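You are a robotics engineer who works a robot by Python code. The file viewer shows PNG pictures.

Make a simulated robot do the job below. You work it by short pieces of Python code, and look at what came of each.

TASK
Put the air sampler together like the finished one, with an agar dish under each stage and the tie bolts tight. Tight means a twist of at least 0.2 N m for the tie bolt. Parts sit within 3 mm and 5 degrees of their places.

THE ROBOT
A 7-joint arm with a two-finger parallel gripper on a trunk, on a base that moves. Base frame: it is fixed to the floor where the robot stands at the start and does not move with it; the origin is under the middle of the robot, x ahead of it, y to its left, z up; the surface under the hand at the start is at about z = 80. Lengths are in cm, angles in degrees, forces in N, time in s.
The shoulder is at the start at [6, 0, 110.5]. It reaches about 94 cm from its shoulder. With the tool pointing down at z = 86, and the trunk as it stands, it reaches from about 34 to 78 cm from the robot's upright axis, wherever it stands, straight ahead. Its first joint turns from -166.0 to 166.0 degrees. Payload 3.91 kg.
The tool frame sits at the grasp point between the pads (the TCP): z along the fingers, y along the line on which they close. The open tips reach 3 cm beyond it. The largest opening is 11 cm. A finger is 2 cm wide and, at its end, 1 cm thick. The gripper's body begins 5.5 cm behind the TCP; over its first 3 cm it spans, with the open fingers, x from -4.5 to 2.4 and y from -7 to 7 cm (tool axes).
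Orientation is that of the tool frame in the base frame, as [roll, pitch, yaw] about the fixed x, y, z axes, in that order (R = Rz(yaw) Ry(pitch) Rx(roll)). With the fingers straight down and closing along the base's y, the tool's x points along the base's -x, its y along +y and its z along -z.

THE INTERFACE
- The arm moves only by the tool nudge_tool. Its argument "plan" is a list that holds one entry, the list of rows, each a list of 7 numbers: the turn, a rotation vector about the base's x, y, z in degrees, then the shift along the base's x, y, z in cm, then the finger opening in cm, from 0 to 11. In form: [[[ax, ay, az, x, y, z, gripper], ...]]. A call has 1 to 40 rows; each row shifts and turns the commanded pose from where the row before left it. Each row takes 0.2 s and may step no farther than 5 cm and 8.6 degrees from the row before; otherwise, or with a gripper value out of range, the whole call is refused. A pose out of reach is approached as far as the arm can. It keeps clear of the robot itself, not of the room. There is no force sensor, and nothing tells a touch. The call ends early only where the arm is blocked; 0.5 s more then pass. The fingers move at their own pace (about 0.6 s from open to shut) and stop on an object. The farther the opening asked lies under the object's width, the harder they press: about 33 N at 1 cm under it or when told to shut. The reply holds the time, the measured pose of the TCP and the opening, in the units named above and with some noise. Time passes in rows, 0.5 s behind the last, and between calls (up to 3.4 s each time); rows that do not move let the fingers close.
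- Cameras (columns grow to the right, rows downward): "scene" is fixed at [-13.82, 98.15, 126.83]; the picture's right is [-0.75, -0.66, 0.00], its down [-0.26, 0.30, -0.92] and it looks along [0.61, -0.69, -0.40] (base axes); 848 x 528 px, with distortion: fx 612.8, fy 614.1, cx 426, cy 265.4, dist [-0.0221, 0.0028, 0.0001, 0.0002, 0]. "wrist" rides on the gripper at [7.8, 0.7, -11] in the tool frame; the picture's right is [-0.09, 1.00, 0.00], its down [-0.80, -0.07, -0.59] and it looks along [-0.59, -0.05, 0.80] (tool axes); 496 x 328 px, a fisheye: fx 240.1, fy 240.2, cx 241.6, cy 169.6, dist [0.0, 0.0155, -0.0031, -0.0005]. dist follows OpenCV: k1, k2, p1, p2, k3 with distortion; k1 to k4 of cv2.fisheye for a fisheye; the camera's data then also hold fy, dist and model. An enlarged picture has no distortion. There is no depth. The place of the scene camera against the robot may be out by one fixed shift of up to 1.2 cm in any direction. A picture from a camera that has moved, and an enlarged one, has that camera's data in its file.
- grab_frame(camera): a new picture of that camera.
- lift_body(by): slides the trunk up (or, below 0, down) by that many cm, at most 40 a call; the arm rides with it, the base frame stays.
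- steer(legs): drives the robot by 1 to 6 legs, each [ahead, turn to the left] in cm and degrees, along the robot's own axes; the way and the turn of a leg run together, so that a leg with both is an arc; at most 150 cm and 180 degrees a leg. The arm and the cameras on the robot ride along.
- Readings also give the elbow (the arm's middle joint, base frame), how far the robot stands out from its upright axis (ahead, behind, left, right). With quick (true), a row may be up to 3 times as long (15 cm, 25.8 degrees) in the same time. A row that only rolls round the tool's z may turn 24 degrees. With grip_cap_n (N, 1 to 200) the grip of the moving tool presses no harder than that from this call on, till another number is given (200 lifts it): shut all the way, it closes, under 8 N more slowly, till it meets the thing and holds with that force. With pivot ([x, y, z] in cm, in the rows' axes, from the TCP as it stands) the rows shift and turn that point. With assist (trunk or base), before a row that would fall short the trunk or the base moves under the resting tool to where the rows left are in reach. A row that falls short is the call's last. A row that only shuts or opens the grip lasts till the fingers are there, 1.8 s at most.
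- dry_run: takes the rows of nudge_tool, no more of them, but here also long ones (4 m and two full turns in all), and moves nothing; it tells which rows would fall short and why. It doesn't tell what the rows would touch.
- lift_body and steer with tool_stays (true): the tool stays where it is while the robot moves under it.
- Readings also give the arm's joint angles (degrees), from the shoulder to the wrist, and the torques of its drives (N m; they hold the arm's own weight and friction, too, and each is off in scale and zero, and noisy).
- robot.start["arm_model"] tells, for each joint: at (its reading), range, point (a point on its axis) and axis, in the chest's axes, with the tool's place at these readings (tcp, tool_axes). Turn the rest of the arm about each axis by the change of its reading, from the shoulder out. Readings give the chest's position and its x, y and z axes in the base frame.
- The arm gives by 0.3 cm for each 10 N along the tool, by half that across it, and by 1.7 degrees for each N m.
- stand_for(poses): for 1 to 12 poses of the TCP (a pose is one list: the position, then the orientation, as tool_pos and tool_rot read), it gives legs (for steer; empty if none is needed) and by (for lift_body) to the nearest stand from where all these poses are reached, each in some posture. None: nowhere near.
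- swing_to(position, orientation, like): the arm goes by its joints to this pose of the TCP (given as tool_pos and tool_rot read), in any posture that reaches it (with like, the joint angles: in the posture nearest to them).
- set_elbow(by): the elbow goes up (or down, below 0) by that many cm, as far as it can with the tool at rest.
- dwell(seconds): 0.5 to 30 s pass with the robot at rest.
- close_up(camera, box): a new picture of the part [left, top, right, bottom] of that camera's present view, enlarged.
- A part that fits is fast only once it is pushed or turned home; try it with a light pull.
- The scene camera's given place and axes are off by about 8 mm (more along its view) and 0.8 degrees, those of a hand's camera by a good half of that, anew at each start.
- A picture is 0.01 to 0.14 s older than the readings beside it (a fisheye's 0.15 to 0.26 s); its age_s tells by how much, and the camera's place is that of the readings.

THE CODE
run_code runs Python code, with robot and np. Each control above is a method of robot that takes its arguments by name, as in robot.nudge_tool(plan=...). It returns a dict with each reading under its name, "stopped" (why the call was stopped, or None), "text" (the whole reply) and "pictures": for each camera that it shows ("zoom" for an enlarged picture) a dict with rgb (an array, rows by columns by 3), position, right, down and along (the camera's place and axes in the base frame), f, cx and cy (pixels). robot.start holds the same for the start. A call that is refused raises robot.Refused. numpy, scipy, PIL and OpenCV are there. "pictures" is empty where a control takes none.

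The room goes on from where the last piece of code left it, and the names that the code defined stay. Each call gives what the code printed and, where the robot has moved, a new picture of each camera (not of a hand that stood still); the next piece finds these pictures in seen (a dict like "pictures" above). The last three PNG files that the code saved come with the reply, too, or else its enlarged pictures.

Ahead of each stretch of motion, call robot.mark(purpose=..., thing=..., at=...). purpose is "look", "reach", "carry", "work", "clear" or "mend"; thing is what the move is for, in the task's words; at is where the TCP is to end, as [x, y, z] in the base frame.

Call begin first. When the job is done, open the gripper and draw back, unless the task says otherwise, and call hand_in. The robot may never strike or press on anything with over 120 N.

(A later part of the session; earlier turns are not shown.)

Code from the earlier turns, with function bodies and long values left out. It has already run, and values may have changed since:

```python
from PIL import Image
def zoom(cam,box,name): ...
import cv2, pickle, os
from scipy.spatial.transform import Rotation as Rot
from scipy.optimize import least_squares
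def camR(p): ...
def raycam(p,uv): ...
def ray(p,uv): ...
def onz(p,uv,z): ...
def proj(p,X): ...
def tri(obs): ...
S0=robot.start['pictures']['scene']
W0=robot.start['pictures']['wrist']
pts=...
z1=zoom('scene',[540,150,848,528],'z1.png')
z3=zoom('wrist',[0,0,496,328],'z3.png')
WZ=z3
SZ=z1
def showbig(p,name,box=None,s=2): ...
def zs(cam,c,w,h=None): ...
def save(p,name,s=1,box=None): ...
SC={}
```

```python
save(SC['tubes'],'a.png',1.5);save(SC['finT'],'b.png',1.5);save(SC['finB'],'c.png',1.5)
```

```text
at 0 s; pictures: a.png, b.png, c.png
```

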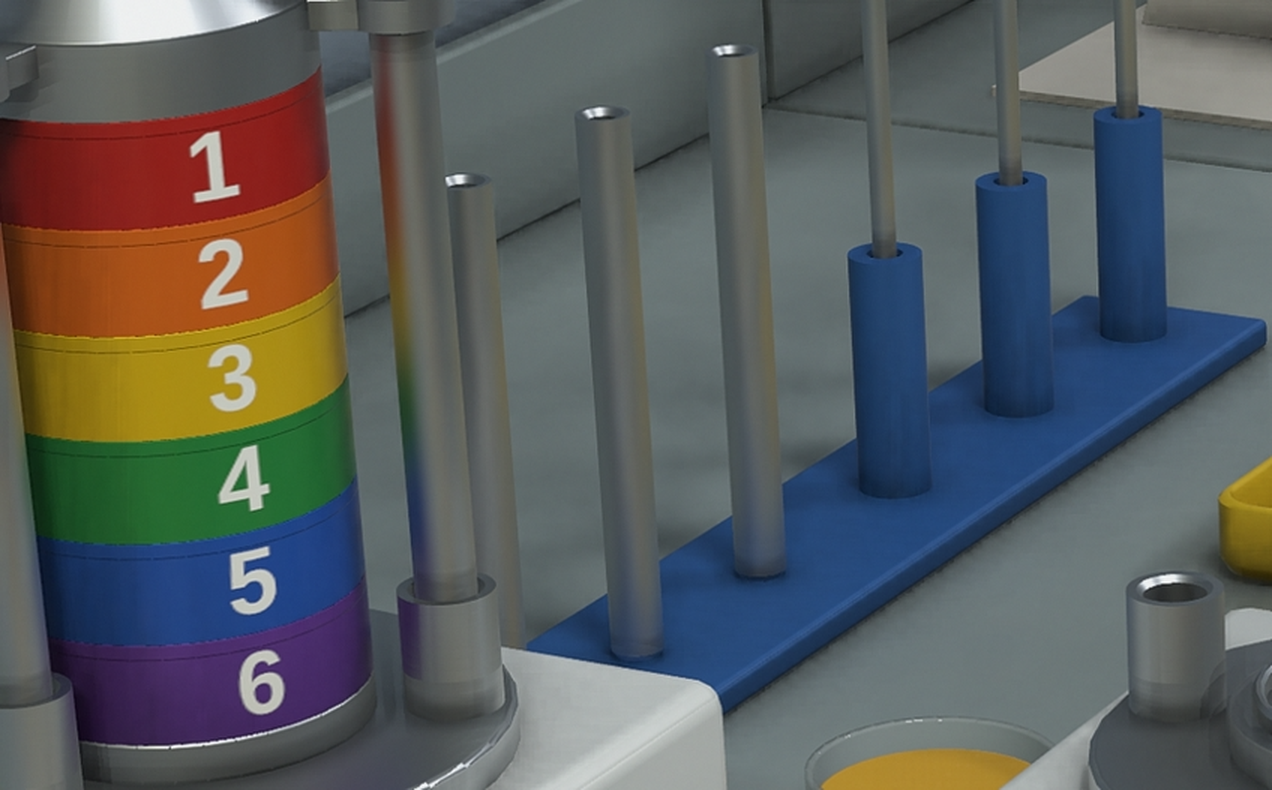

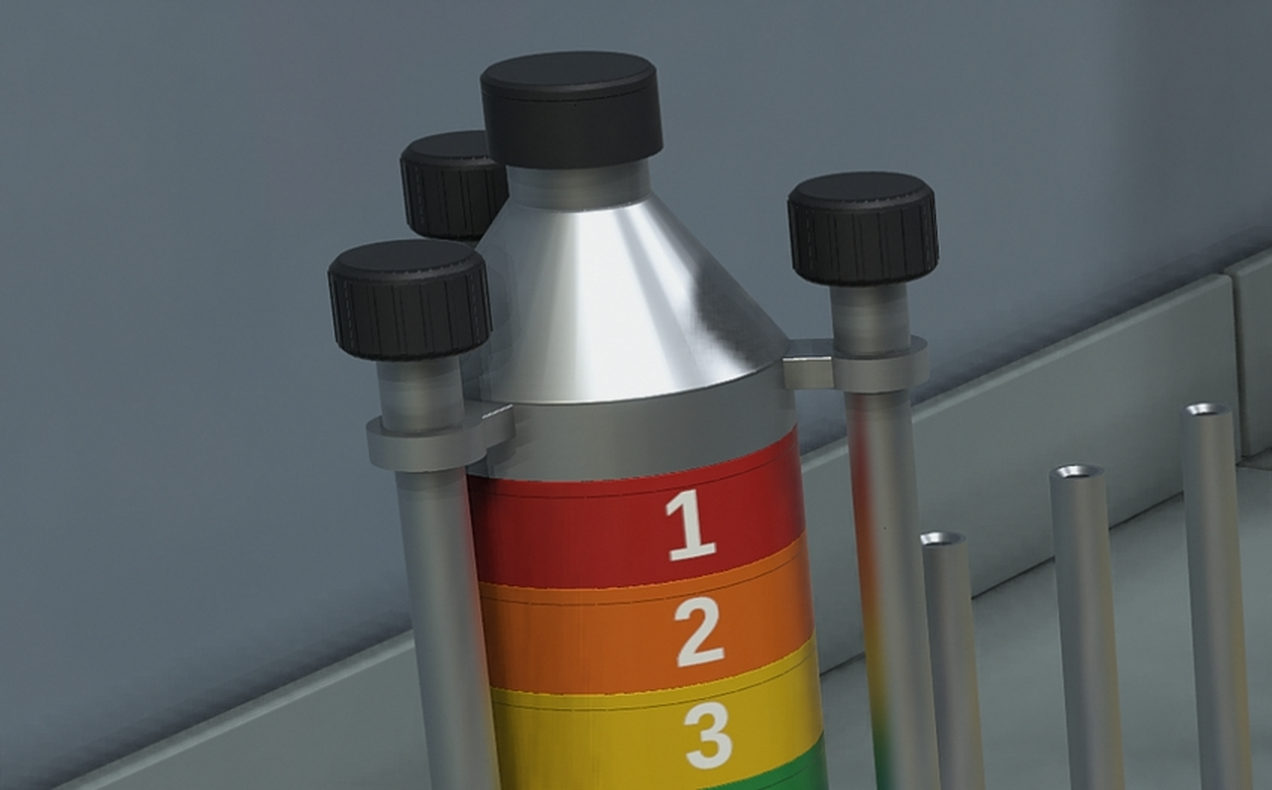

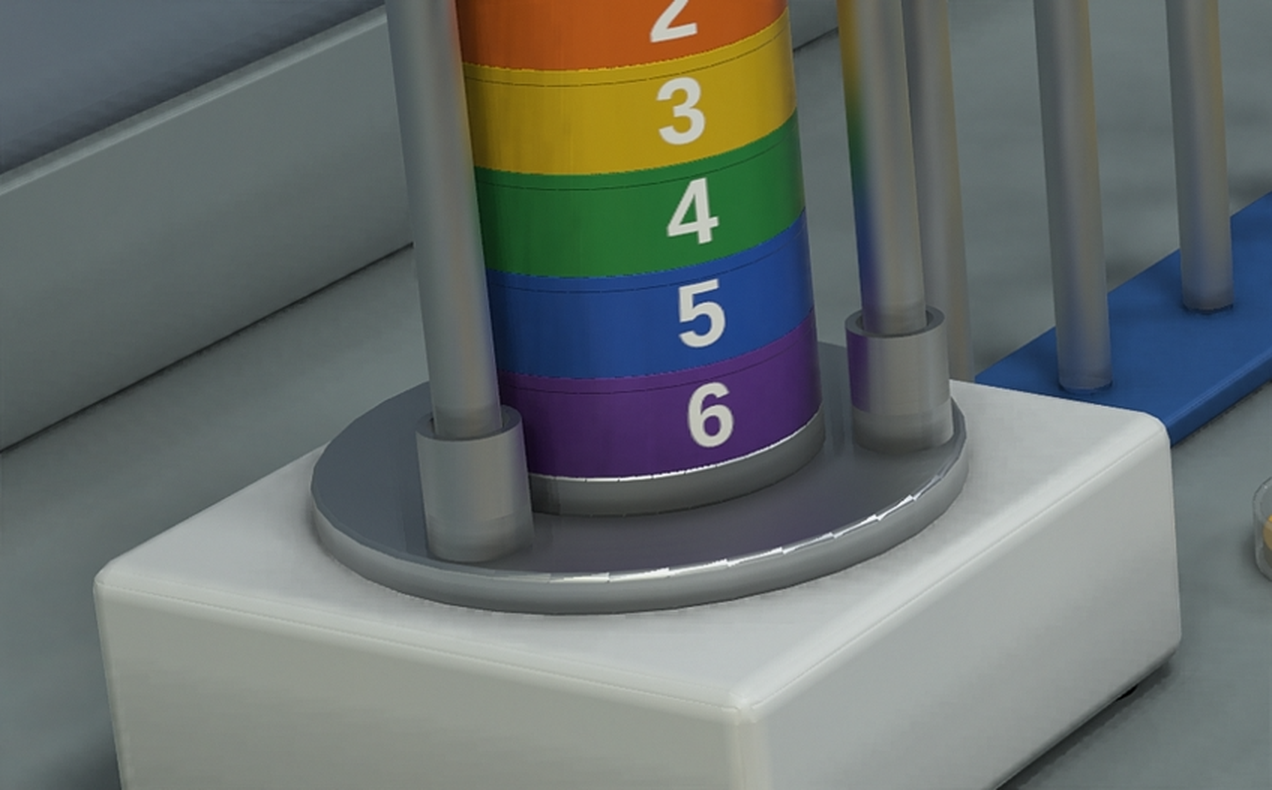

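```python
from scipy.ndimage import map_coordinates, gaussian_filter
CAL={'scene':np.zeros(6),'wrist':np.zeros(6)}
def kind(p): return 'scene' if np.linalg.norm(np.array(p['position'])-S0['position'])<1e-3 else 'wrist'
def cor(p,cal=None,extra=None):
    if p.get('cor'): return p
    cal=cal or CAL
    k=kind(p); c=cal[k]
    R=camR(p); U,_,Vt=np.linalg.svd(R); R=U@Vt
    pos=p['position']+R@c[3:]
    R=R@Rot.from_rotvec(np.radians(c[:3])).as_matrix()
    if extra is not None:
        pos=pos+extra[3:]; R=Rot.from_rotvec(np.radians(extra[:3])).as_matrix()@R
    q=dict(p); q.update(position=pos,right=R[:,0],down=R[:,1],along=R[:,2],cor=True); return q
def circ(p,c,r,a0=0,a1=360,n=40):
    "horizontal circle; angle 0 is the side nearest to the camera, positive counterclockwise from above"
    ph=np.arctan2(p['position'][1]-c[1],p['position'][0]-c[0])
    a=ph+np.radians(np.linspace(a0,a1,n))
    X=np.stack([c[0]+r*np.cos(a),c[1]+r*np.sin(a),np.full(n,c[2])],1)
    T=np.stack([-np.sin(a),np.cos(a),0*a],1)
    return X,T
def side(p,c,r,z0,z1,sg,n=10):
    d=p['position'][:2]-np.array(c[:2]);D=np.linalg.norm(d)
    a=np.arctan2(d[1],d[0])+sg*np.arccos(min(r/D,1))
    z=np.linspace(z0,z1,n)
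    X=np.stack([np.full(n,c[0]+r*np.cos(a)),np.full(n,c[1]+r*np.sin(a)),z],1)
    return X,np.tile([0,0,1.0],(n,1))
def cat(*cs): return np.concatenate([c[0] for c in cs]),np.concatenate([c[1] for c in cs])
def chan(p,mode):
    key='_'+mode
    if key not in p:
        im=p['rgb'].astype(np.float32)
        if mode=='chroma':
            s=im.sum(2,keepdims=True)+30; a=im/s*300
        elif mode=='gray': a=im.mean(2,keepdims=True)
        elif mode=='yellow': a=(im[...,:1]-im[...,2:3])
        else: a=im
        p[key]=np.stack([gaussian_filter(a[...,i],0.8) for i in range(a.shape[2])],2)
    return p[key]
def findedges(p,q,X,T,w,mode='rgb',thr=1.0,pol=0):
    uv=proj(q,X); t=proj(q,X+0.01*T)-uv; t/=np.linalg.norm(t,axis=1)[:,None]
    nr=np.stack([t[:,1],-t[:,0]],1)
    s=np.arange(-w-1,w+1.01,0.5)
    A=chan(p,mode); H,W=A.shape[:2]
    prof=0
    for o in (-1.5,0,1.5):
        P=uv[:,None,:]+s[None,:,None]*nr[:,None,:]+o*t[:,None,:]
        prof=prof+np.stack([map_coordinates(A[...,i],[P[...,1],P[...,0]],order=1,mode='nearest') for i in range(A.shape[2])],2)/3
    d=prof[:,2:]-prof[:,:-2]
    g=np.linalg.norm(d,axis=2) if pol==0 else np.maximum(pol*d.sum(2),0)
    ss=s[1:-1]
    j=np.clip(np.argmax(g*(1-0.25*(ss/(w+1))**2),1),1,g.shape[1]-2);i=np.arange(len(j))
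    a,b,c=g[i,j-1],g[i,j],g[i,j+1]
    off=np.clip(0.5*(a-c)/np.minimum(a-2*b+c,-1e-6),-1,1)
    e=uv+(ss[j]+0.5*off)[:,None]*nr
    ok=(b>thr)&(e[:,0]>2)&(e[:,0]<W-3)&(e[:,1]>2)&(e[:,1]<H-3)
    return e,nr,ok
def overlay(p,curves,name=None,s=1.5,q=None,crop=True,pts=None):
    q=q or cor(p)
    im=cv2.resize(p['rgb'],None,fx=s,fy=s,interpolation=cv2.INTER_CUBIC).copy()
    al=[]
    for X in curves:
        if isinstance(X,tuple): X=X[0]
        for u in proj(q,X):
            u=(u+0.5)*s-0.5; al.append(u)
            if abs(u).max()<1e4: cv2.circle(im,(int(round(u[0]*16)),int(round(u[1]*16))),18,(255,0,255),-1,cv2.LINE_AA,4)
    if pts is not None:
        for u in pts:
            u=(u+0.5)*s-0.5
            cv2.circle(im,(int(round(u[0]*16)),int(round(u[1]*16))),14,(0,255,255),-1,cv2.LINE_AA,4)
    if crop and al:
        al=np.array(al);lo=np.maximum(al.min(0)-40,0).astype(int);hi=(al.max(0)+40).astype(int)
        im=im[lo[1]:hi[1],lo[0]:hi[0]]
    if name: Image.fromarray(im).save(name)
    return im
def sheet(ims,name,cols=3):
    rows=[ims[i:i+cols] for i in range(0,len(ims),cols)]
    W=max(sum(i.shape[1] for i in r) for r in rows);H=sum(max(i.shape[0] for i in r) for r in rows)
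    o=np.zeros((H,W,3),np.uint8);y=0
    for r in rows:
        x=0
        for i in r: o[y:y+i.shape[0],x:x+i.shape[1]]=i;x+=i.shape[1]
        y+=max(i.shape[0] for i in r)
    Image.fromarray(o).save(name)
def efit(items,x0,ws=(12,6,3,2),prior=None,fs=0.7,verbose=True):
    "items: (pic, fn(x)->(camera,X,T), mode[,pol])"
    x=np.array(x0,float)
    for w in ws:
        E=[]
        for it in items:
            q,X,T=it[1](x); E.append(findedges(it[0],q,X,T,w,it[2],pol=it[3] if len(it)>3 else 0))
        def res(x):
            r=[]
            for it,(e,nr,ok) in zip(items,E):
                q,X,T=it[1](x); r.append((((proj(q,X)-e)*nr).sum(1))[ok])
            r=np.concatenate(r); f=max(fs,w/6)
            r=np.sign(r)*f*np.sqrt(np.log1p((r/f)**2))
            return np.r_[r,prior(x)] if prior else r
        sol=least_squares(res,x,method='lm' if len(x)<8 else 'trf',max_nfev=200 if len(x)<8 else 25); x=sol.x
    st=[]
    for it,(e,nr,ok) in zip(items,E):
        q,X,T=it[1](x); r=(((proj(q,X)-e)*nr).sum(1))[ok]; st.append((round(float(np.median(abs(r))),2) if len(r) else None,int((abs(r)<1).sum()),len(X)))
    if verbose: print('fit',st)
    efit.E=E; efit.sol=sol
    return x
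WC0={}
for k,c in {'s1':(399,29),'s2':(331,62),'s3':(340,117),'s5':(384,148),'s6':(418,137),'s4':(143,139),'dA':(223,76),'dB':(179,100),'dC':(105,168),'dD':(247,190),'dE':(204,171),'cap':(307,144),'cone':(405,90),'base':(250,154)}.items():
    WC0[k]=zs('wrist',c,70 if k in('base','cone') else 56)
print({k:round(v['f']) for k,v in WC0.items()})
sheet([WC0[k]['rgb'] for k in ('s1','s2','s6','dA','base','cone')],'a.png')
```

```text
{'s1': 854, 's2': 1446, 's3': 1637, 's5': 1400, 's6': 1095, 's4': 1701, 'dA': 1766, 'dB': 1793, 'dC': 1487, 'dD': 1850, 'dE': 1850, 'cap': 1850, 'cone': 829, 'base': 1661}
at 0 s; pictures: a.png
```

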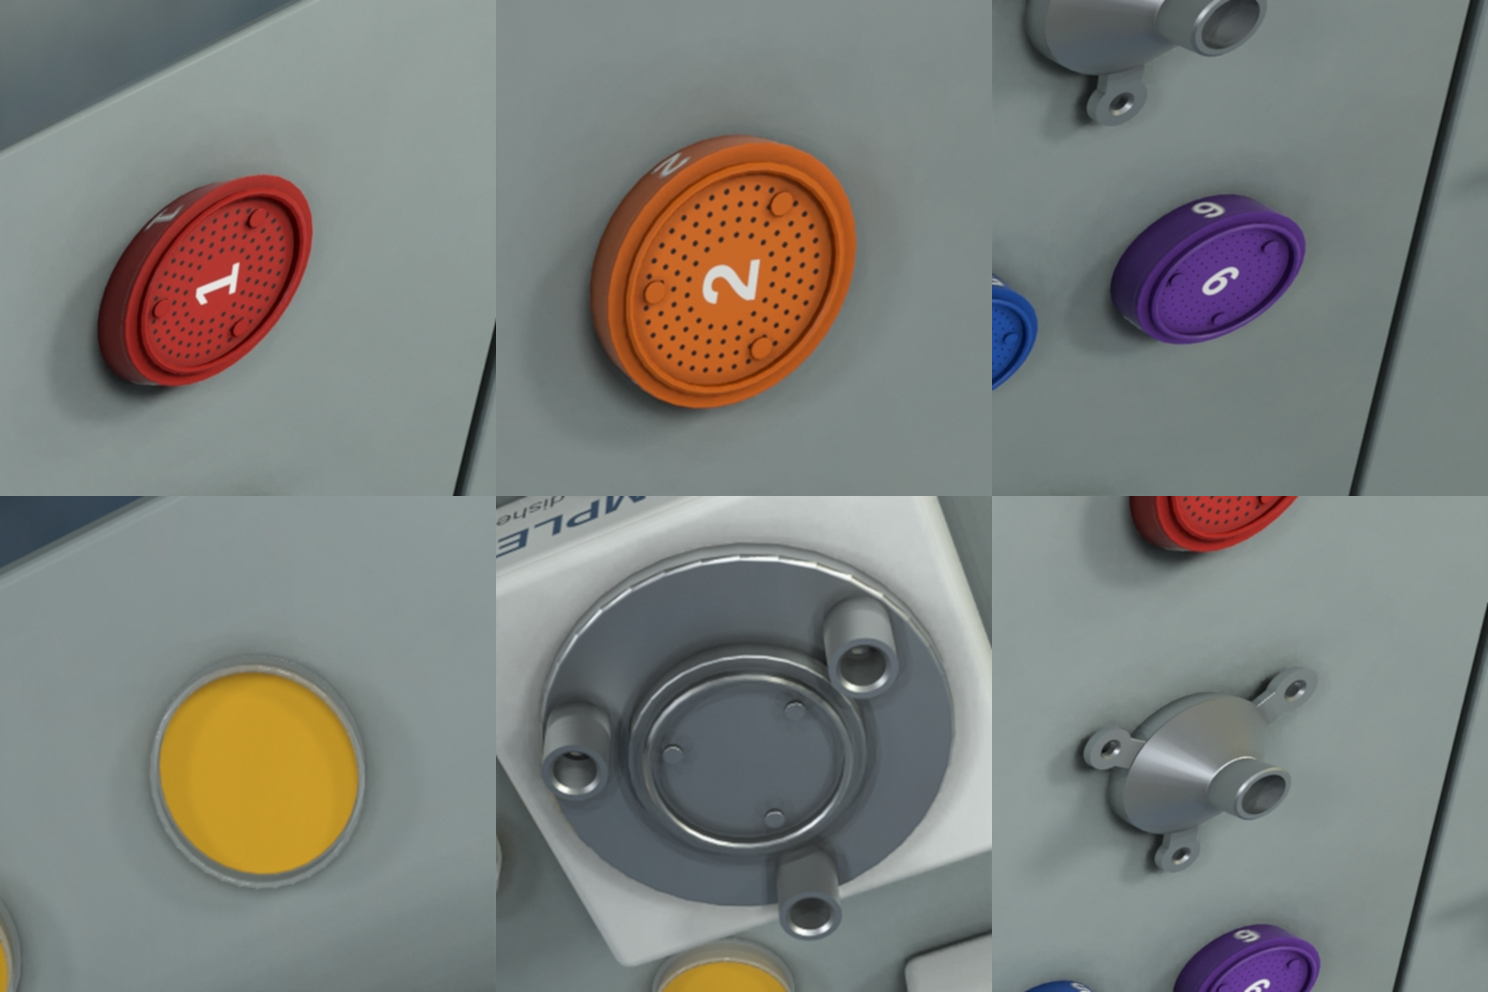

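```python
from scipy import ndimage as ndi
def digit(p,uv0=None):
    im=p['rgb'].astype(float); mn=im.min(2); mx=im.max(2)
    sat=(mx-mn)/(mx+1)
    col=ndi.binary_fill_holes(ndi.binary_closing(sat>0.4,iterations=1))
    wh=col&(sat<0.3)&(mn>120)
    lab,n=ndi.label(wh)
    best=None
    if uv0 is None: uv0=np.array(im.shape[1::-1])/2
    for i in range(1,n+1):
        m=lab==i
        if m.sum()<60: continue
        c=np.array(ndi.center_of_mass(m))[::-1]
        d=np.linalg.norm(c-uv0)
        if best is None or d<best[0]: best=(d,c,m)
    return best[1],best[2]
ST=['s1','s2','s3','s5','s6']
D={}
for k in ST:
    u0=proj(SC[k],onz(S0,pts[k][0],80.5))[0]; u1=proj(WC0[k],onz(W0,pts[k][1],80.5))[0]
    D[k]=(digit(SC[k],u0)[0],digit(WC0[k],u1)[0]); print(k,D[k],u0,u1,tri([(SC[k],D[k][0]),(WC0[k],D[k][1])]))
def stage_sil(q,c,z0,R,H,n=14):
    return cat(circ(q,[c[0],c[1],z0],R,-75,75,2*n),side(q,c,R,z0+0.3,z0+H-0.3,1,4),side(q,c,R,z0+0.3,z0+H-0.3,-1,4),circ(q,[c[0],c[1],z0+H],R,95,125,n//2),circ(q,[c[0],c[1],z0+H],R,-125,-95,n//2))
ims=[];P1={}
for k in ST+['s4','s4bad']:
    p=SC[k];q=cor(p)
    c=onz(S0,pts[k][0],80.5)[0]
    x=efit([(p,lambda x:(q,)+stage_sil(q,x[:2],78.5,x[2],x[3]),'chroma')],[c[0],c[1],3.5,2.0],ws=(25,12,6,3))
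    print(k,x);P1[k]=x
    ims.append(overlay(p,[stage_sil(q,x[:2],78.5,x[2],x[3])],s=1.2))
sheet(ims,'a.png')
save(SC['grip'],'b.png',1.5)
```

```text
s1 (array([420.537, 225.596]), array([218.585, 284.657])) [424.302 214.713] [206.194 277.504] (array([25.341, 60.687, 81.168]), [0.3044278691403757, 0.3044345156690876])
s2 (array([419.693, 230.258]), array([235.196, 281.485])) [423.842 227.005] [223.602 274.307] (array([34.181, 44.891, 80.749]), [0.36259607437561964, 0.3626079830304645])
s3 (array([421.827, 227.944]), array([233.992, 280.079])) [424.532 227.067] [227.128 263.794] (array([47.106, 47.88 , 80.591]), [0.19932618520320794, 0.1993369465615118])
s5 (array([424.783, 230.799]), array([230.777, 276.7  ])) [425.307 226.928] [222.15  259.187] (array([56.263, 62.171, 80.74 ]), [0.05167333644394699, 0.05166995579948578])
s6 (array([425.316, 225.965]), array([227.101, 280.3  ])) [425.654 226.684] [214.381 265.188] (array([53.123, 73.226, 80.949]), [0.031812972302126326, 0.031803816836891506])
fit [(0.21, 47, 50)]
s1 [26.265 60.136  3.541  1.979]
fit [(0.3, 48, 50)]
s2 [34.848 44.614  3.52   1.988]
fit [(0.21, 49, 50)]
s3 [47.508 47.713  3.524  1.975]
fit [(0.28, 49, 50)]
s5 [56.71  61.969  3.526  1.99 ]
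fit [(0.31, 46, 50)]
s6 [53.801 73.029  3.532  2.006]
fit [(0.16, 47, 50)]
s4 [49.383  2.336  3.485  1.96 ]
fit [(0.36, 48, 50)]
s4bad [72.909 73.462  3.52   2.001]
at 0 s; pictures: a.png, b.png
```

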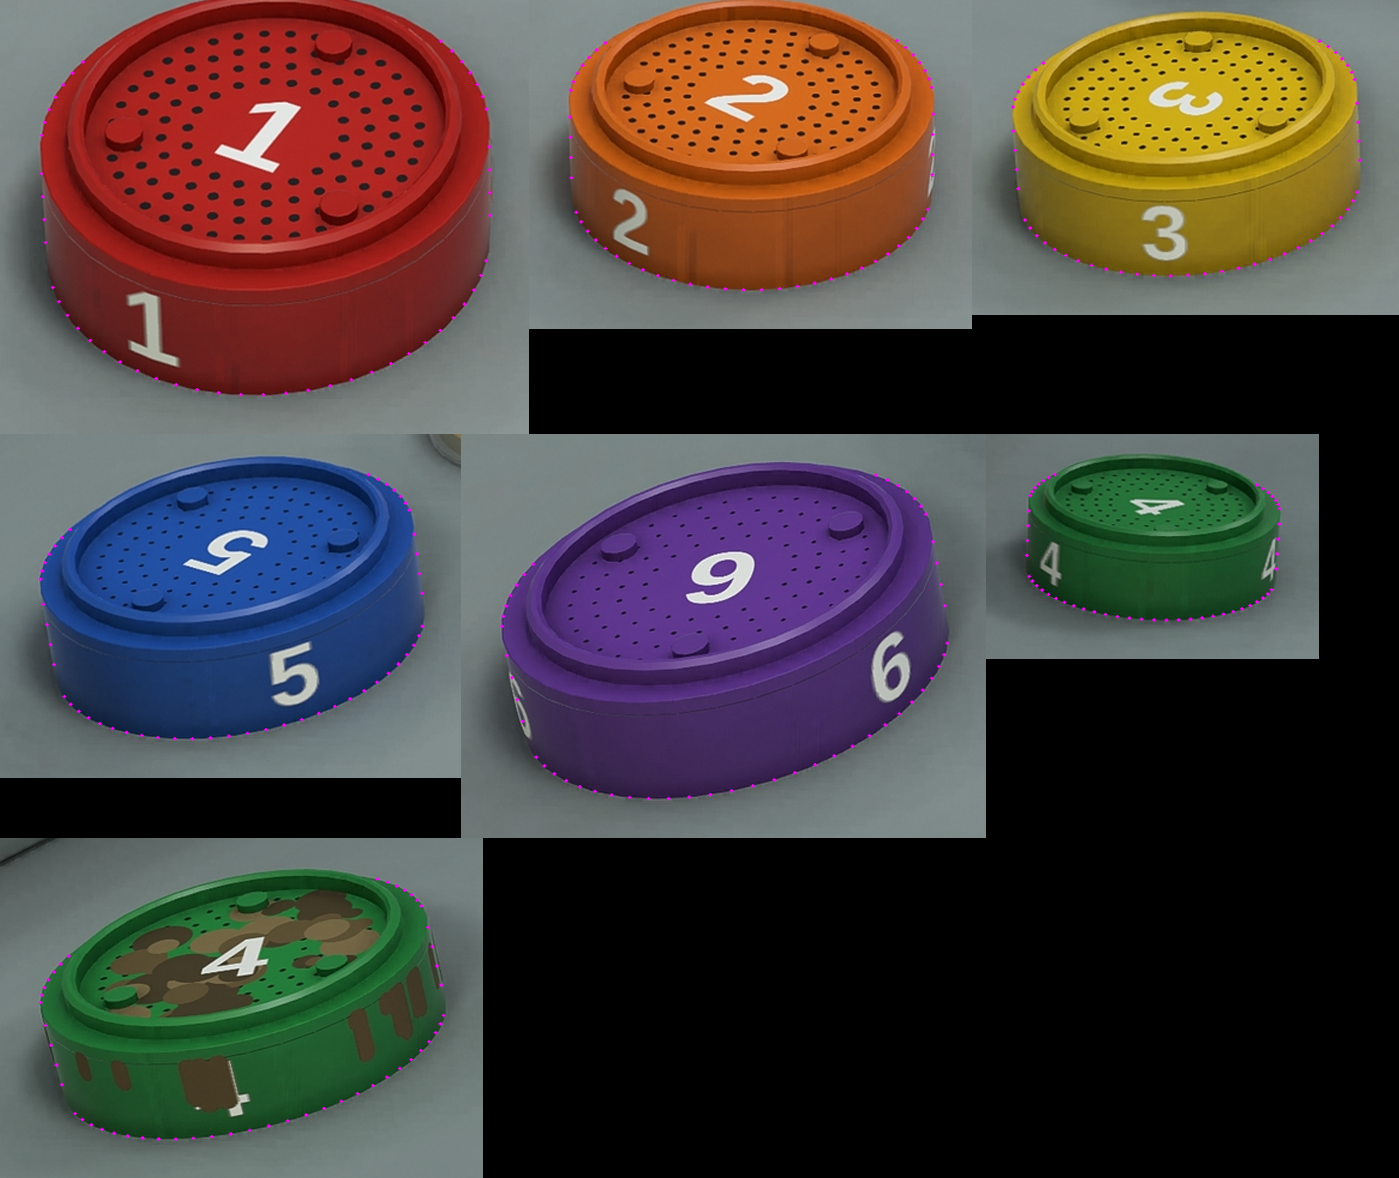

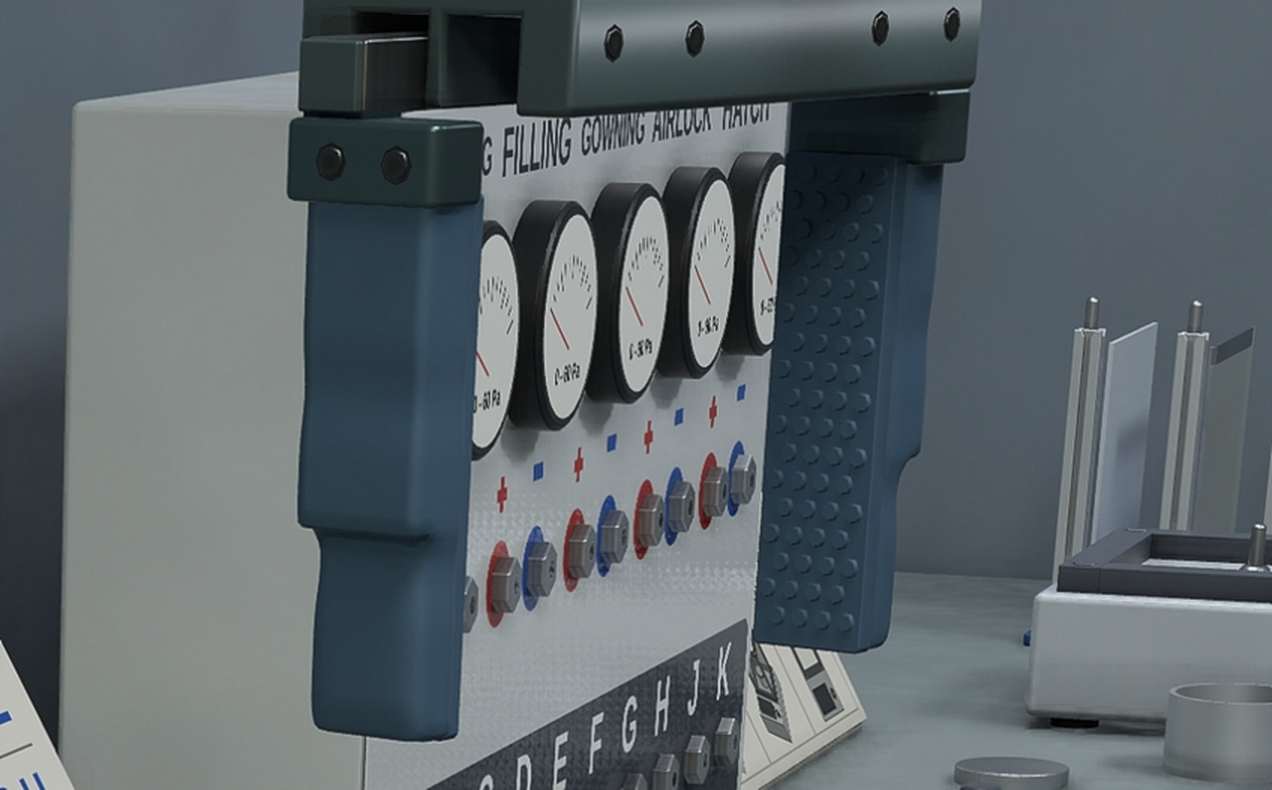

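```python
def d15(u,s=1.5): return (np.array(u,float)+0.5)/s-0.5
rack=onz(SC['tubes'],d15([(637,651),(760,570),(896,487),(1020,406),(1134,332)]),79.4);print(rack)
AM=robot.start['arm_model']
def fk(qd):
    R=np.eye(3);t=np.zeros(3);ptsl=[]
    for i in range(7):
        p=np.array(AM['point'][i]);a=np.array(AM['axis'][i]);a=a/np.linalg.norm(a)
        ptsl.append(R@p+t)
        Ri=Rot.from_rotvec(a*np.radians(qd[i]-AM['at'][i])).as_matrix()
        t=t+R@(p-Ri@p);R=R@Ri
    return R@np.array(AM['tcp'])+t,R@np.array(AM['tool_axes']).T,ptsl
def Rtool(yaw): return Rot.from_euler('xyz',[180,0,yaw],degrees=True).as_matrix()
def ik(P,yaw,stand,zc=110.5):
    Rz=Rot.from_euler('z',stand[2],degrees=True).as_matrix()
    Pl=Rz.T@(np.array(P,float)-[stand[0],stand[1],zc]);Rl=Rz.T@Rtool(yaw)
    az=np.degrees(np.arctan2(Pl[1],Pl[0]-6))
    def f(x):
        p,R,_=fk([x[0],x[1],0,x[2],0,x[3],x[4]])
        return np.r_[p-Pl,20*Rot.from_matrix(R@Rl.T).as_rotvec()]
    s=least_squares(f,[-az,20,90,70,az+180-(yaw-stand[2])])
    return s.x,np.linalg.norm(s.fun)
U=np.array([0.946,0.325]);V=np.array([-0.325,0.946])
T={'s6':(53.5,73.2,82),'s6hi':(53.5,73.2,95),'s5':(56.5,62,82),'dA':(36.9,22.5,82),'dB':(41.2,12.2,82),'dC':(58,-15.5,82),'dD':(68.5,24.7,82),'base':(52.4,26.4,90),'basehi':(52.4,26.4,124),'b3':(*rack[4][:2],101),'b3hi':(*rack[4][:2],109),'t1':(77,26,95),'t1hi':(77,26,110)}
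for su,sv,h in [(12.5,17.5,19),(14,17,15),(24,14,10)]:
    sh=su*U+sv*V; ax=sh-6*np.array([np.cos(np.radians(h)),np.sin(np.radians(h))])
    print('stand',ax,h)
    for zc in (110.5,116):
      for k,P in T.items():
        x,e=ik(P,180+h,(*ax,h),zc);print('  ',zc,k,round(float(np.linalg.norm(np.array(P[:2])-sh)),1),np.round(x),round(e,1))
```

```text
[[77.924 25.331 79.4  ]
 [79.644 20.146 79.4  ]
 [81.361 14.257 79.4  ]
 [83.339  8.191 79.4  ]
 [85.275  2.198 79.4  ]]
stand [ 0.464 18.664] 19
   110.5 s6 70.8 [-29.  77.  40.  63.  29.] 0.0
   110.5 s6hi 70.8 [-29.  66.  41.  72.  29.] 0.0
   110.5 s5 65.2 [-20.  66.  65.  49.  20.] 0.0
   110.5 dA 30.8 [ 15.  39. 141.   0. -15.] 0.0
   110.5 dB 36.1 [ 32.  41. 132.   7. -32.] 0.0
   110.5 dC 63.2 [ 54.  63.  71.  45. -54.] 0.0
   110.5 dD 62.5 [ 15.  62.  74.  44. -15.] 0.0
   110.5 base 46.6 [ 12.  37. 113.  30. -12.] 0.0
   110.5 basehi 46.6 [ 12.  12.  88.  80. -12.] 0.0
   110.5 b3 81.3 [ 32.  77.  12.  79. -32.] 6.0
   110.5 b3hi 81.3 [ 32.  71.  12.  83. -32.] 7.1
   110.5 t1 71.1 [ 15.  67.  40.  73. -15.] 0.0
   110.5 t1hi 71.1 [ 15.  69.  12.  99. -15.] 0.3
   116 s6 70.8 [-29.  85.  34.  62.  29.] 0.0
   116 s6hi 70.8 [-29.  70.  42.  67.  29.] 0.0
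   116 s5 65.2 [-20.  72.  62.  46.  20.] 0.0
   116 dA 30.8 [ 15.  50. 137.  -7. -15.] 0.0
   116 dB 36.1 [ 32.  50. 129.   1. -32.] 0.0
   116 dC 63.2 [ 54.  69.  68.  42. -54.] 0.0
   116 dD 62.5 [ 15.  68.  71.  41. -15.] 0.0
   116 base 46.6 [ 12.  44. 112.  24. -12.] 0.0
   116 basehi 46.6 [ 12.  13.  96.  71. -12.] 0.0
   116 b3 81.3 [ 32.  81.  12.  76. -32.] 5.6
   116 b3hi 81.3 [ 32.  75.  12.  81. -32.] 6.3
   116 t1 71.1 [ 15.  71.  41.  68. -15.] 0.0
   116 t1hi 71.1 [ 15.  64.  29.  86. -15.] 0.0
stand [ 1.923 19.079] 15
   110.5 s6 69.7 [-34.  75.  46.  60.  34.] 0.0
   110.5 s6hi 69.7 [-34.  63.  47.  69.  34.] 0.0
   110.5 s5 64.0 [-25.  64.  69.  47.  25.] 0.0
   110.5 dA 29.2 [ 11.  39. 143.  -2. -11.] 0.0
   110.5 dB 34.5 [ 29.  40. 134.   5. -29.] 0.0
   110.5 dC 61.9 [ 51.  61.  75.  43. -51.] 0.0
   110.5 dD 60.9 [ 11.  60.  78.  42. -11.] 0.0
   110.5 base 45.1 [  8.  35. 116.  29.  -8.] 0.0
   110.5 basehi 45.1 [ 8.  9. 91. 79. -8.] 0.0
   110.5 b3 79.7 [ 28.  76.  12.  82. -28.] 5.0
   110.5 b3hi 79.7 [ 28.  70.  12.  85. -28.] 6.0
   110.5 t1 69.5 [ 11.  63.  48.  69. -11.] 0.0
   110.5 t1hi 69.5 [ 11.  59.  31.  90. -11.] 0.0
   116 s6 69.7 [-34.  81.  41.  58.  34.] 0.0
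   116 s6hi 69.7 [-34.  67.  48.  64.  34.] 0.0
   116 s5 64.0 [-25.  70.  66.  44.  25.] 0.0
   116 dA 29.2 [ 11.  50. 140. -10. -11.] 0.0
   116 dB 34.5 [ 29.  50. 131.  -1. -29.] 0.0
   116 dC 61.9 [ 51.  68.  72.  40. -51.] 0.0
   116 dD 60.9 [ 11.  66.  75.  38. -11.] 0.0
   116 base 45.1 [  8.  42. 116.  22.  -8.] 0.0
   116 basehi 45.1 [ 8. 11. 99. 70. -8.] 0.0
   116 b3 79.7 [ 28.  80.  12.  78. -28.] 4.6
   116 b3hi 79.7 [ 28.  74.  12.  83. -28.] 5.2
   116 t1 69.5 [ 11.  67.  49.  64. -11.] 0.0
   116 t1hi 69.5 [ 11.  58.  41.  80. -11.] 0.0
stand [12.245 20.002] 10
   110.5 s6 63.0 [-46.  63.  72.  45.  46.] 0.0
   110.5 s6hi 63.0 [-46.  51.  73.  56.  46.] 0.0
   110.5 s5 56.1 [-37.  55.  91.  34.  37.] 0.0
   110.5 dA 18.8 [  6.  41. 160. -21.  -6.] 0.0
   110.5 dB 24.7 [ 31.  39. 151. -10. -31.] 0.0
   110.5 dC 54.1 [ 53.  53.  96.  31. -53.] 0.0
   110.5 dD 50.5 [  6.  50. 104.  27.  -6.] 0.0
   110.5 base 34.7 [  1.  27. 136.  18.  -1.] 0.0
   110.5 basehi 34.7 [  1.  -6. 109.  77.  -1.] 0.0
   110.5 b3 69.7 [ 26.  60.  44.  76. -26.] 0.0
   110.5 b3hi 69.7 [ 26.  59.  32.  89. -26.] 0.0
   110.5 t1 59.1 [ 5. 45. 84. 51. -5.] 0.0
   110.5 t1hi 59.1 [ 5. 35. 76. 69. -5.] 0.0
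   116 s6 63.0 [-46.  69.  69.  42.  46.] 0.0
   116 s6hi 63.0 [-46.  55.  74.  51.  46.] 0.0
   116 s5 56.1 [-37.  62.  88.  30.  37.] 0.0
   116 dA 18.8 [  6.  55. 155. -31.  -6.] 0.0
   116 dB 24.7 [ 31.  51. 147. -18. -31.] 0.0
   116 dC 54.1 [ 53.  60.  93.  27. -53.] 0.0
   116 dD 50.5 [  6.  57. 101.  22.  -6.] 0.0
   116 base 34.7 [  1.  36. 135.   9.  -1.] 0.0
   116 basehi 34.7 [  1.  -4. 117.  68.  -1.] 0.0
   116 b3 69.7 [ 26.  63.  47.  70. -26.] 0.0
   116 b3hi 69.7 [ 26.  59.  41.  80. -26.] 0.0
   116 t1 59.1 [ 5. 50. 85. 45. -5.] 0.0
   116 t1hi 59.1 [ 5. 38. 80. 62. -5.] 0.0
at 0 s; pictures: none, as the robot has not moved
```

```python
LOG=[]
def brief(r):
    print('stopped',r['stopped'],'t',r['time'],'pos',r['tool_pos'],'rot',r['tool_rot'],'gap',r['finger_gap'],'q',r['joint angles'],'tau',r['joint torques'],'chest',r['chest position'],'base',r['robot x, y, heading'])
    LOG.append({k:v for k,v in r.items() if k!='pictures'})
robot.mark(purpose='reach',thing='agar dish',at=[36.9,22.5,82])
r=robot.steer(legs=[[0,86.5],[21,0],[0,-81.5]]);brief(r);print(r['text'])
```

```text
stopped None t 8.7 pos [30.34, 49.87, 117.56] rot [-179.9, 0.0, -174.5] gap 10.98 q [-44.1, -0.9, 1.4, 114.6, 0.0, 66.4, 45.4] tau [-0.3, -9.23, 0.05, -8.63, -0.01, 0.06, 0.03] chest [1.24, 20.78, 110.41] base [1.23, 20.17, 5.6]
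time: 8.7
tool_pos: [30.34, 49.87, 117.56]
tool_rot: [-179.9, 0.0, -174.5]
finger_gap: 10.98
joint angles: [-44.1, -0.9, 1.4, 114.6, 0.0, 66.4, 45.4]
joint torques: [-0.3, -9.23, 0.05, -8.63, -0.01, 0.06, 0.03]
elbow: [8.95, 23.94, 148.49]
trunk travel left (down, up): [-55.0, 6.0]
robot x, y, heading: [1.23, 20.17, 5.6]
stands out: [37.3, 25.6, 33.2, 25.8]
chest position: [1.24, 20.78, 110.41]
chest axes: [[0.9954, 0.0963, 0.0], [-0.0963, 0.9954, -0.0002], [0.0, 0.0002, 1.0]]
at 9 s; pictures: scene, wrist
```

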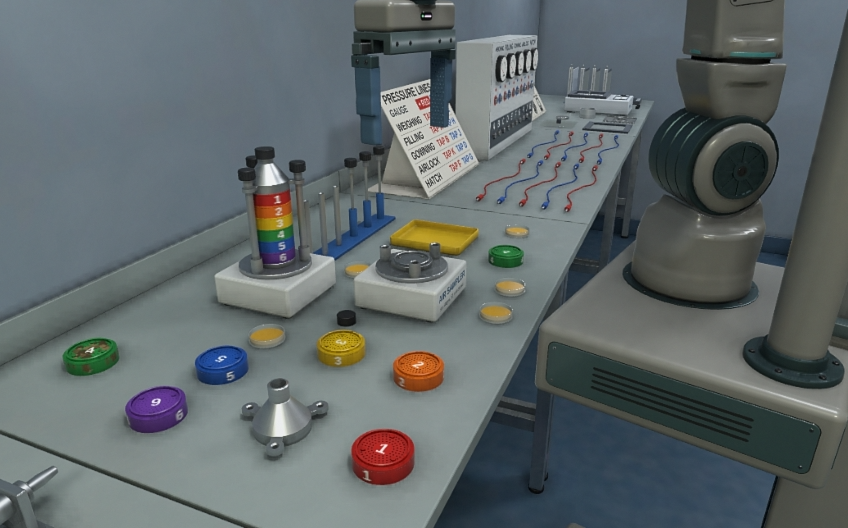

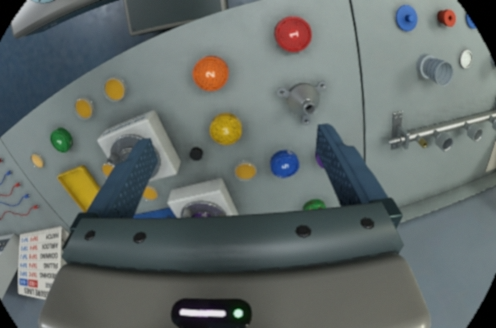

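```python
W1=seen['wrist'];print({k:v for k,v in W1.items() if k!='rgb'})
def toolpose(r):
    return np.array(r['tool_pos'],float),Rot.from_euler('xyz',r['tool_rot'],degrees=True).as_matrix()
for r_,w in ((robot.start,W0),(r,W1)):
    t,R=toolpose(r_);print(R.T@(w['position']-t),(R.T@camR(w)).T)
OBJ={'s1':[25.6,60.4,80.6],'s2':[34.4,44.8,80.6],'s3':[47.3,47.8,80.6],'s5':[56.4,62.1,80.6],'s6':[53.4,73.2,80.6],'s4':[49.2,2,80.6],'dA':[36.8,22.6,79.3],'dB':[41.1,12.3,79.3],'dC':[57.8,-14.8,79.3],'dD':[68,25,79.3],'dE':[59.7,14,79.3],'dF':[59,53,79.3],'cap':[54.3,40.4,80],'cone':[39,64.2,81],'base':[52.4,26.4,85.5]}
def wz(Wp,X,size):
    "enlarged wrist picture round the point X, size cm across"
    q=cor(Wp);u=proj(q,X)[0];d=np.linalg.norm(np.array(X)-q['position'])
    return zs('wrist',u,float(np.clip(240*size/d,40,320)))
def sz(X,size=None):
    q=cor(S0);u=proj(q,X)[0];d=np.linalg.norm(np.array(X)-q['position'])
    return zs('scene',u,142 if size is None else float(max(142,613*size/d*1.6)))
WC1={k:wz(W1,OBJ[k],14 if k in('cone','base') else 9) for k in ('s1','s2','s3','s5','s4','dA','dB','dC','dF','cap','cone')}
G1=[zs('scene',(405,45),142),zs('scene',(405,105),142)]
WG=[zs('wrist',(115,236),80),zs('wrist',(336,228),90),zs('wrist',(140,160),70),zs('wrist',(335,150),70)]
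sheet([WC1[k]['rgb'] for k in ('s1','s3','s4','dA','dF','cone')],'a.png')
sheet([g['rgb'] for g in G1],'b.png',1)
sheet([g['rgb'] for g in WG],'c.png',2)
```

```text
{'position': array([ 22.6 ,  49.81, 128.57]), 'right': array([-0.011,  1.   , -0.   ]), 'down': array([0.803, 0.009, 0.596]), 'along': array([ 0.596,  0.006, -0.803]), 'f': 240.1, 'cx': 241.6, 'cy': 169.6, 'fy': 240.2, 'dist': array([ 0.   ,  0.015, -0.003, -0.001]), 'model': 'fisheye', 'age_s': 0.255}
[  7.76    0.611 -10.851] [[-0.087  0.996 -0.001]
 [-0.801 -0.071 -0.594]
 [-0.592 -0.051  0.804]]
[  7.71    0.663 -11.011] [[-0.085  0.996 -0.001]
 [-0.8   -0.069 -0.596]
 [-0.594 -0.05   0.803]]
at 9 s; pictures: a.png, b.png, c.png
```

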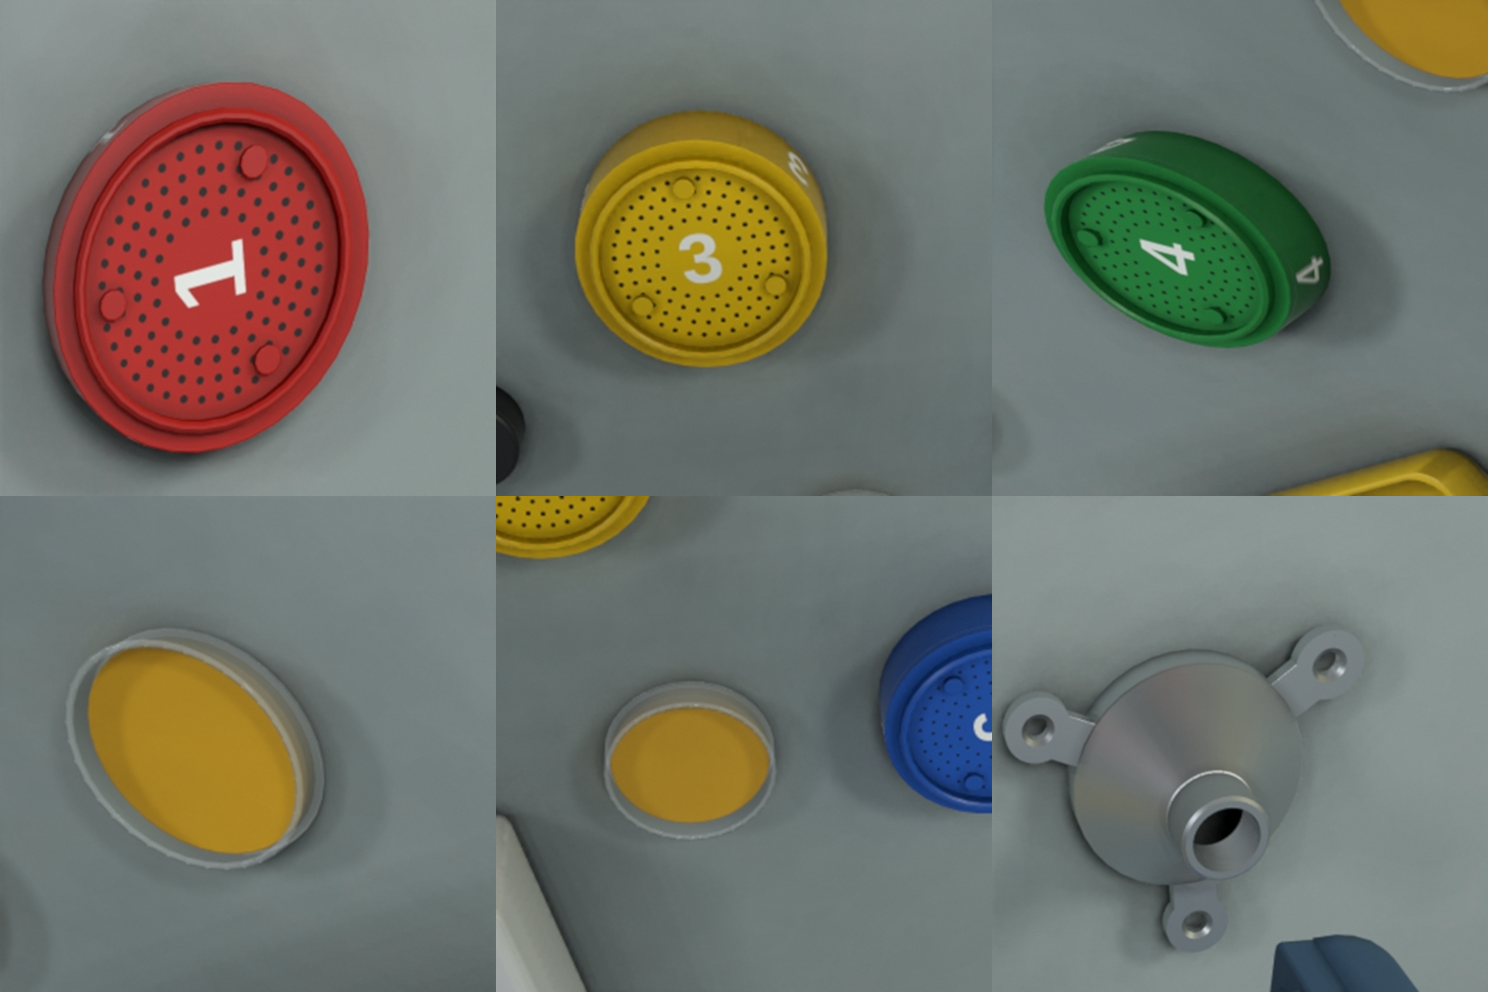

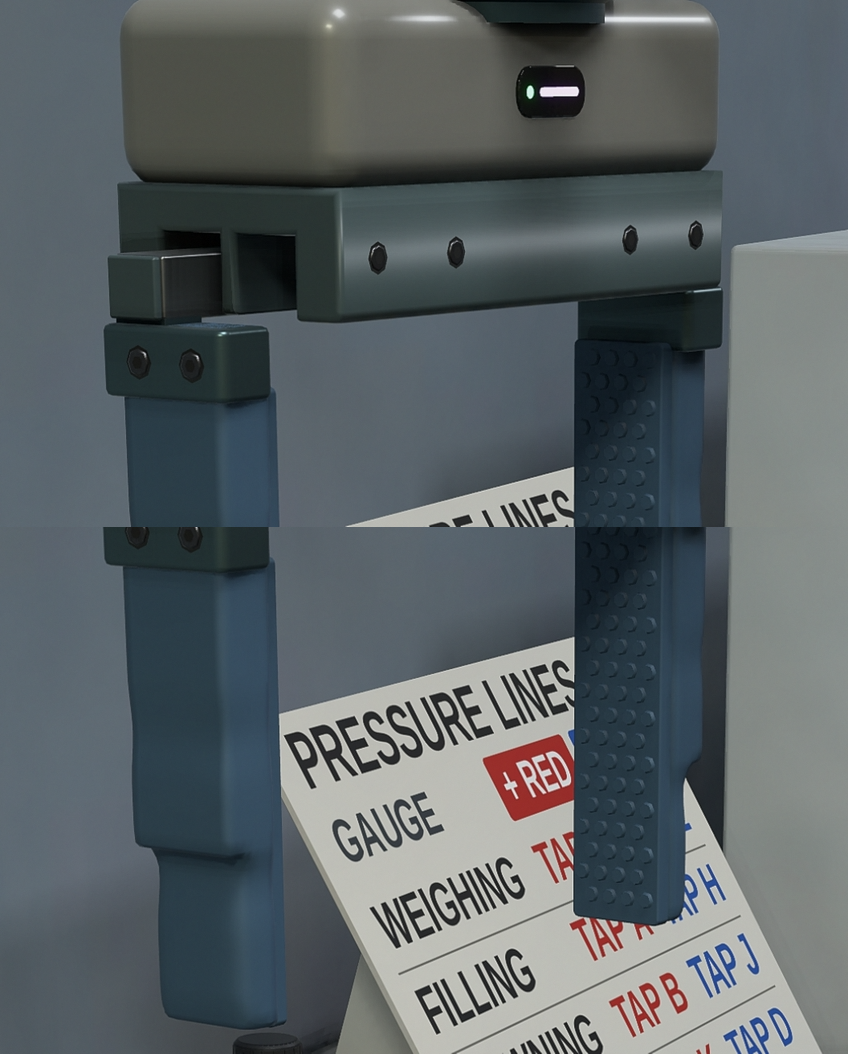

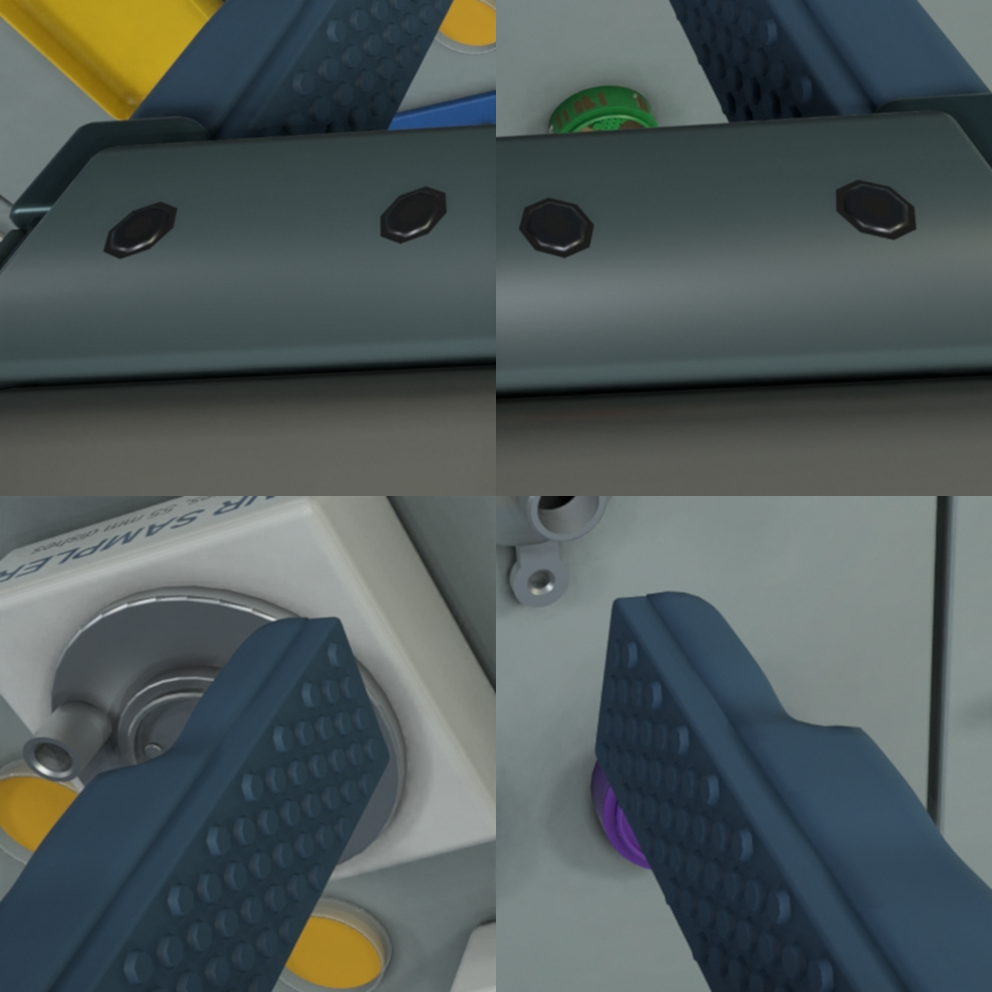

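```python
for i in range(4):
    g=robot.grab_frame(camera='wrist');p=g['pictures']['wrist'];print(g['text'][:200].replace('\n',' | '),p['position'],[list(map(float,p[k])) for k in('right','along')],p['age_s'])
for k in WC1: print(k,WC1[k]['position'],end=';')
```

```text
taken [ 22.6   49.81 128.57] [[-0.0108, 1.0, -0.0003], [0.5958, 0.0062, -0.8031]] 0.255
taken [ 22.6   49.81 128.57] [[-0.0108, 1.0, -0.0003], [0.5958, 0.0062, -0.8031]] 0.255
taken [ 22.6   49.81 128.57] [[-0.0108, 1.0, -0.0003], [0.5958, 0.0062, -0.8031]] 0.255
taken [ 22.6   49.81 128.57] [[-0.0108, 1.0, -0.0003], [0.5958, 0.0062, -0.8031]] 0.255
s1 [ 22.6   49.81 128.57];s2 [ 22.6   49.81 128.57];s3 [ 22.6   49.81 128.57];s5 [ 22.6   49.81 128.57];s4 [ 22.6   49.81 128.57];dA [ 22.6   49.81 128.57];dB [ 22.6   49.81 128.57];dC [ 22.6   49.81 128.57];dF [ 22.6   49.81 128.57];cap [ 22.6   49.81 128.57];cone [ 22.6   49.81 128.57];
at 9 s; pictures: none, as the robot has not moved
```

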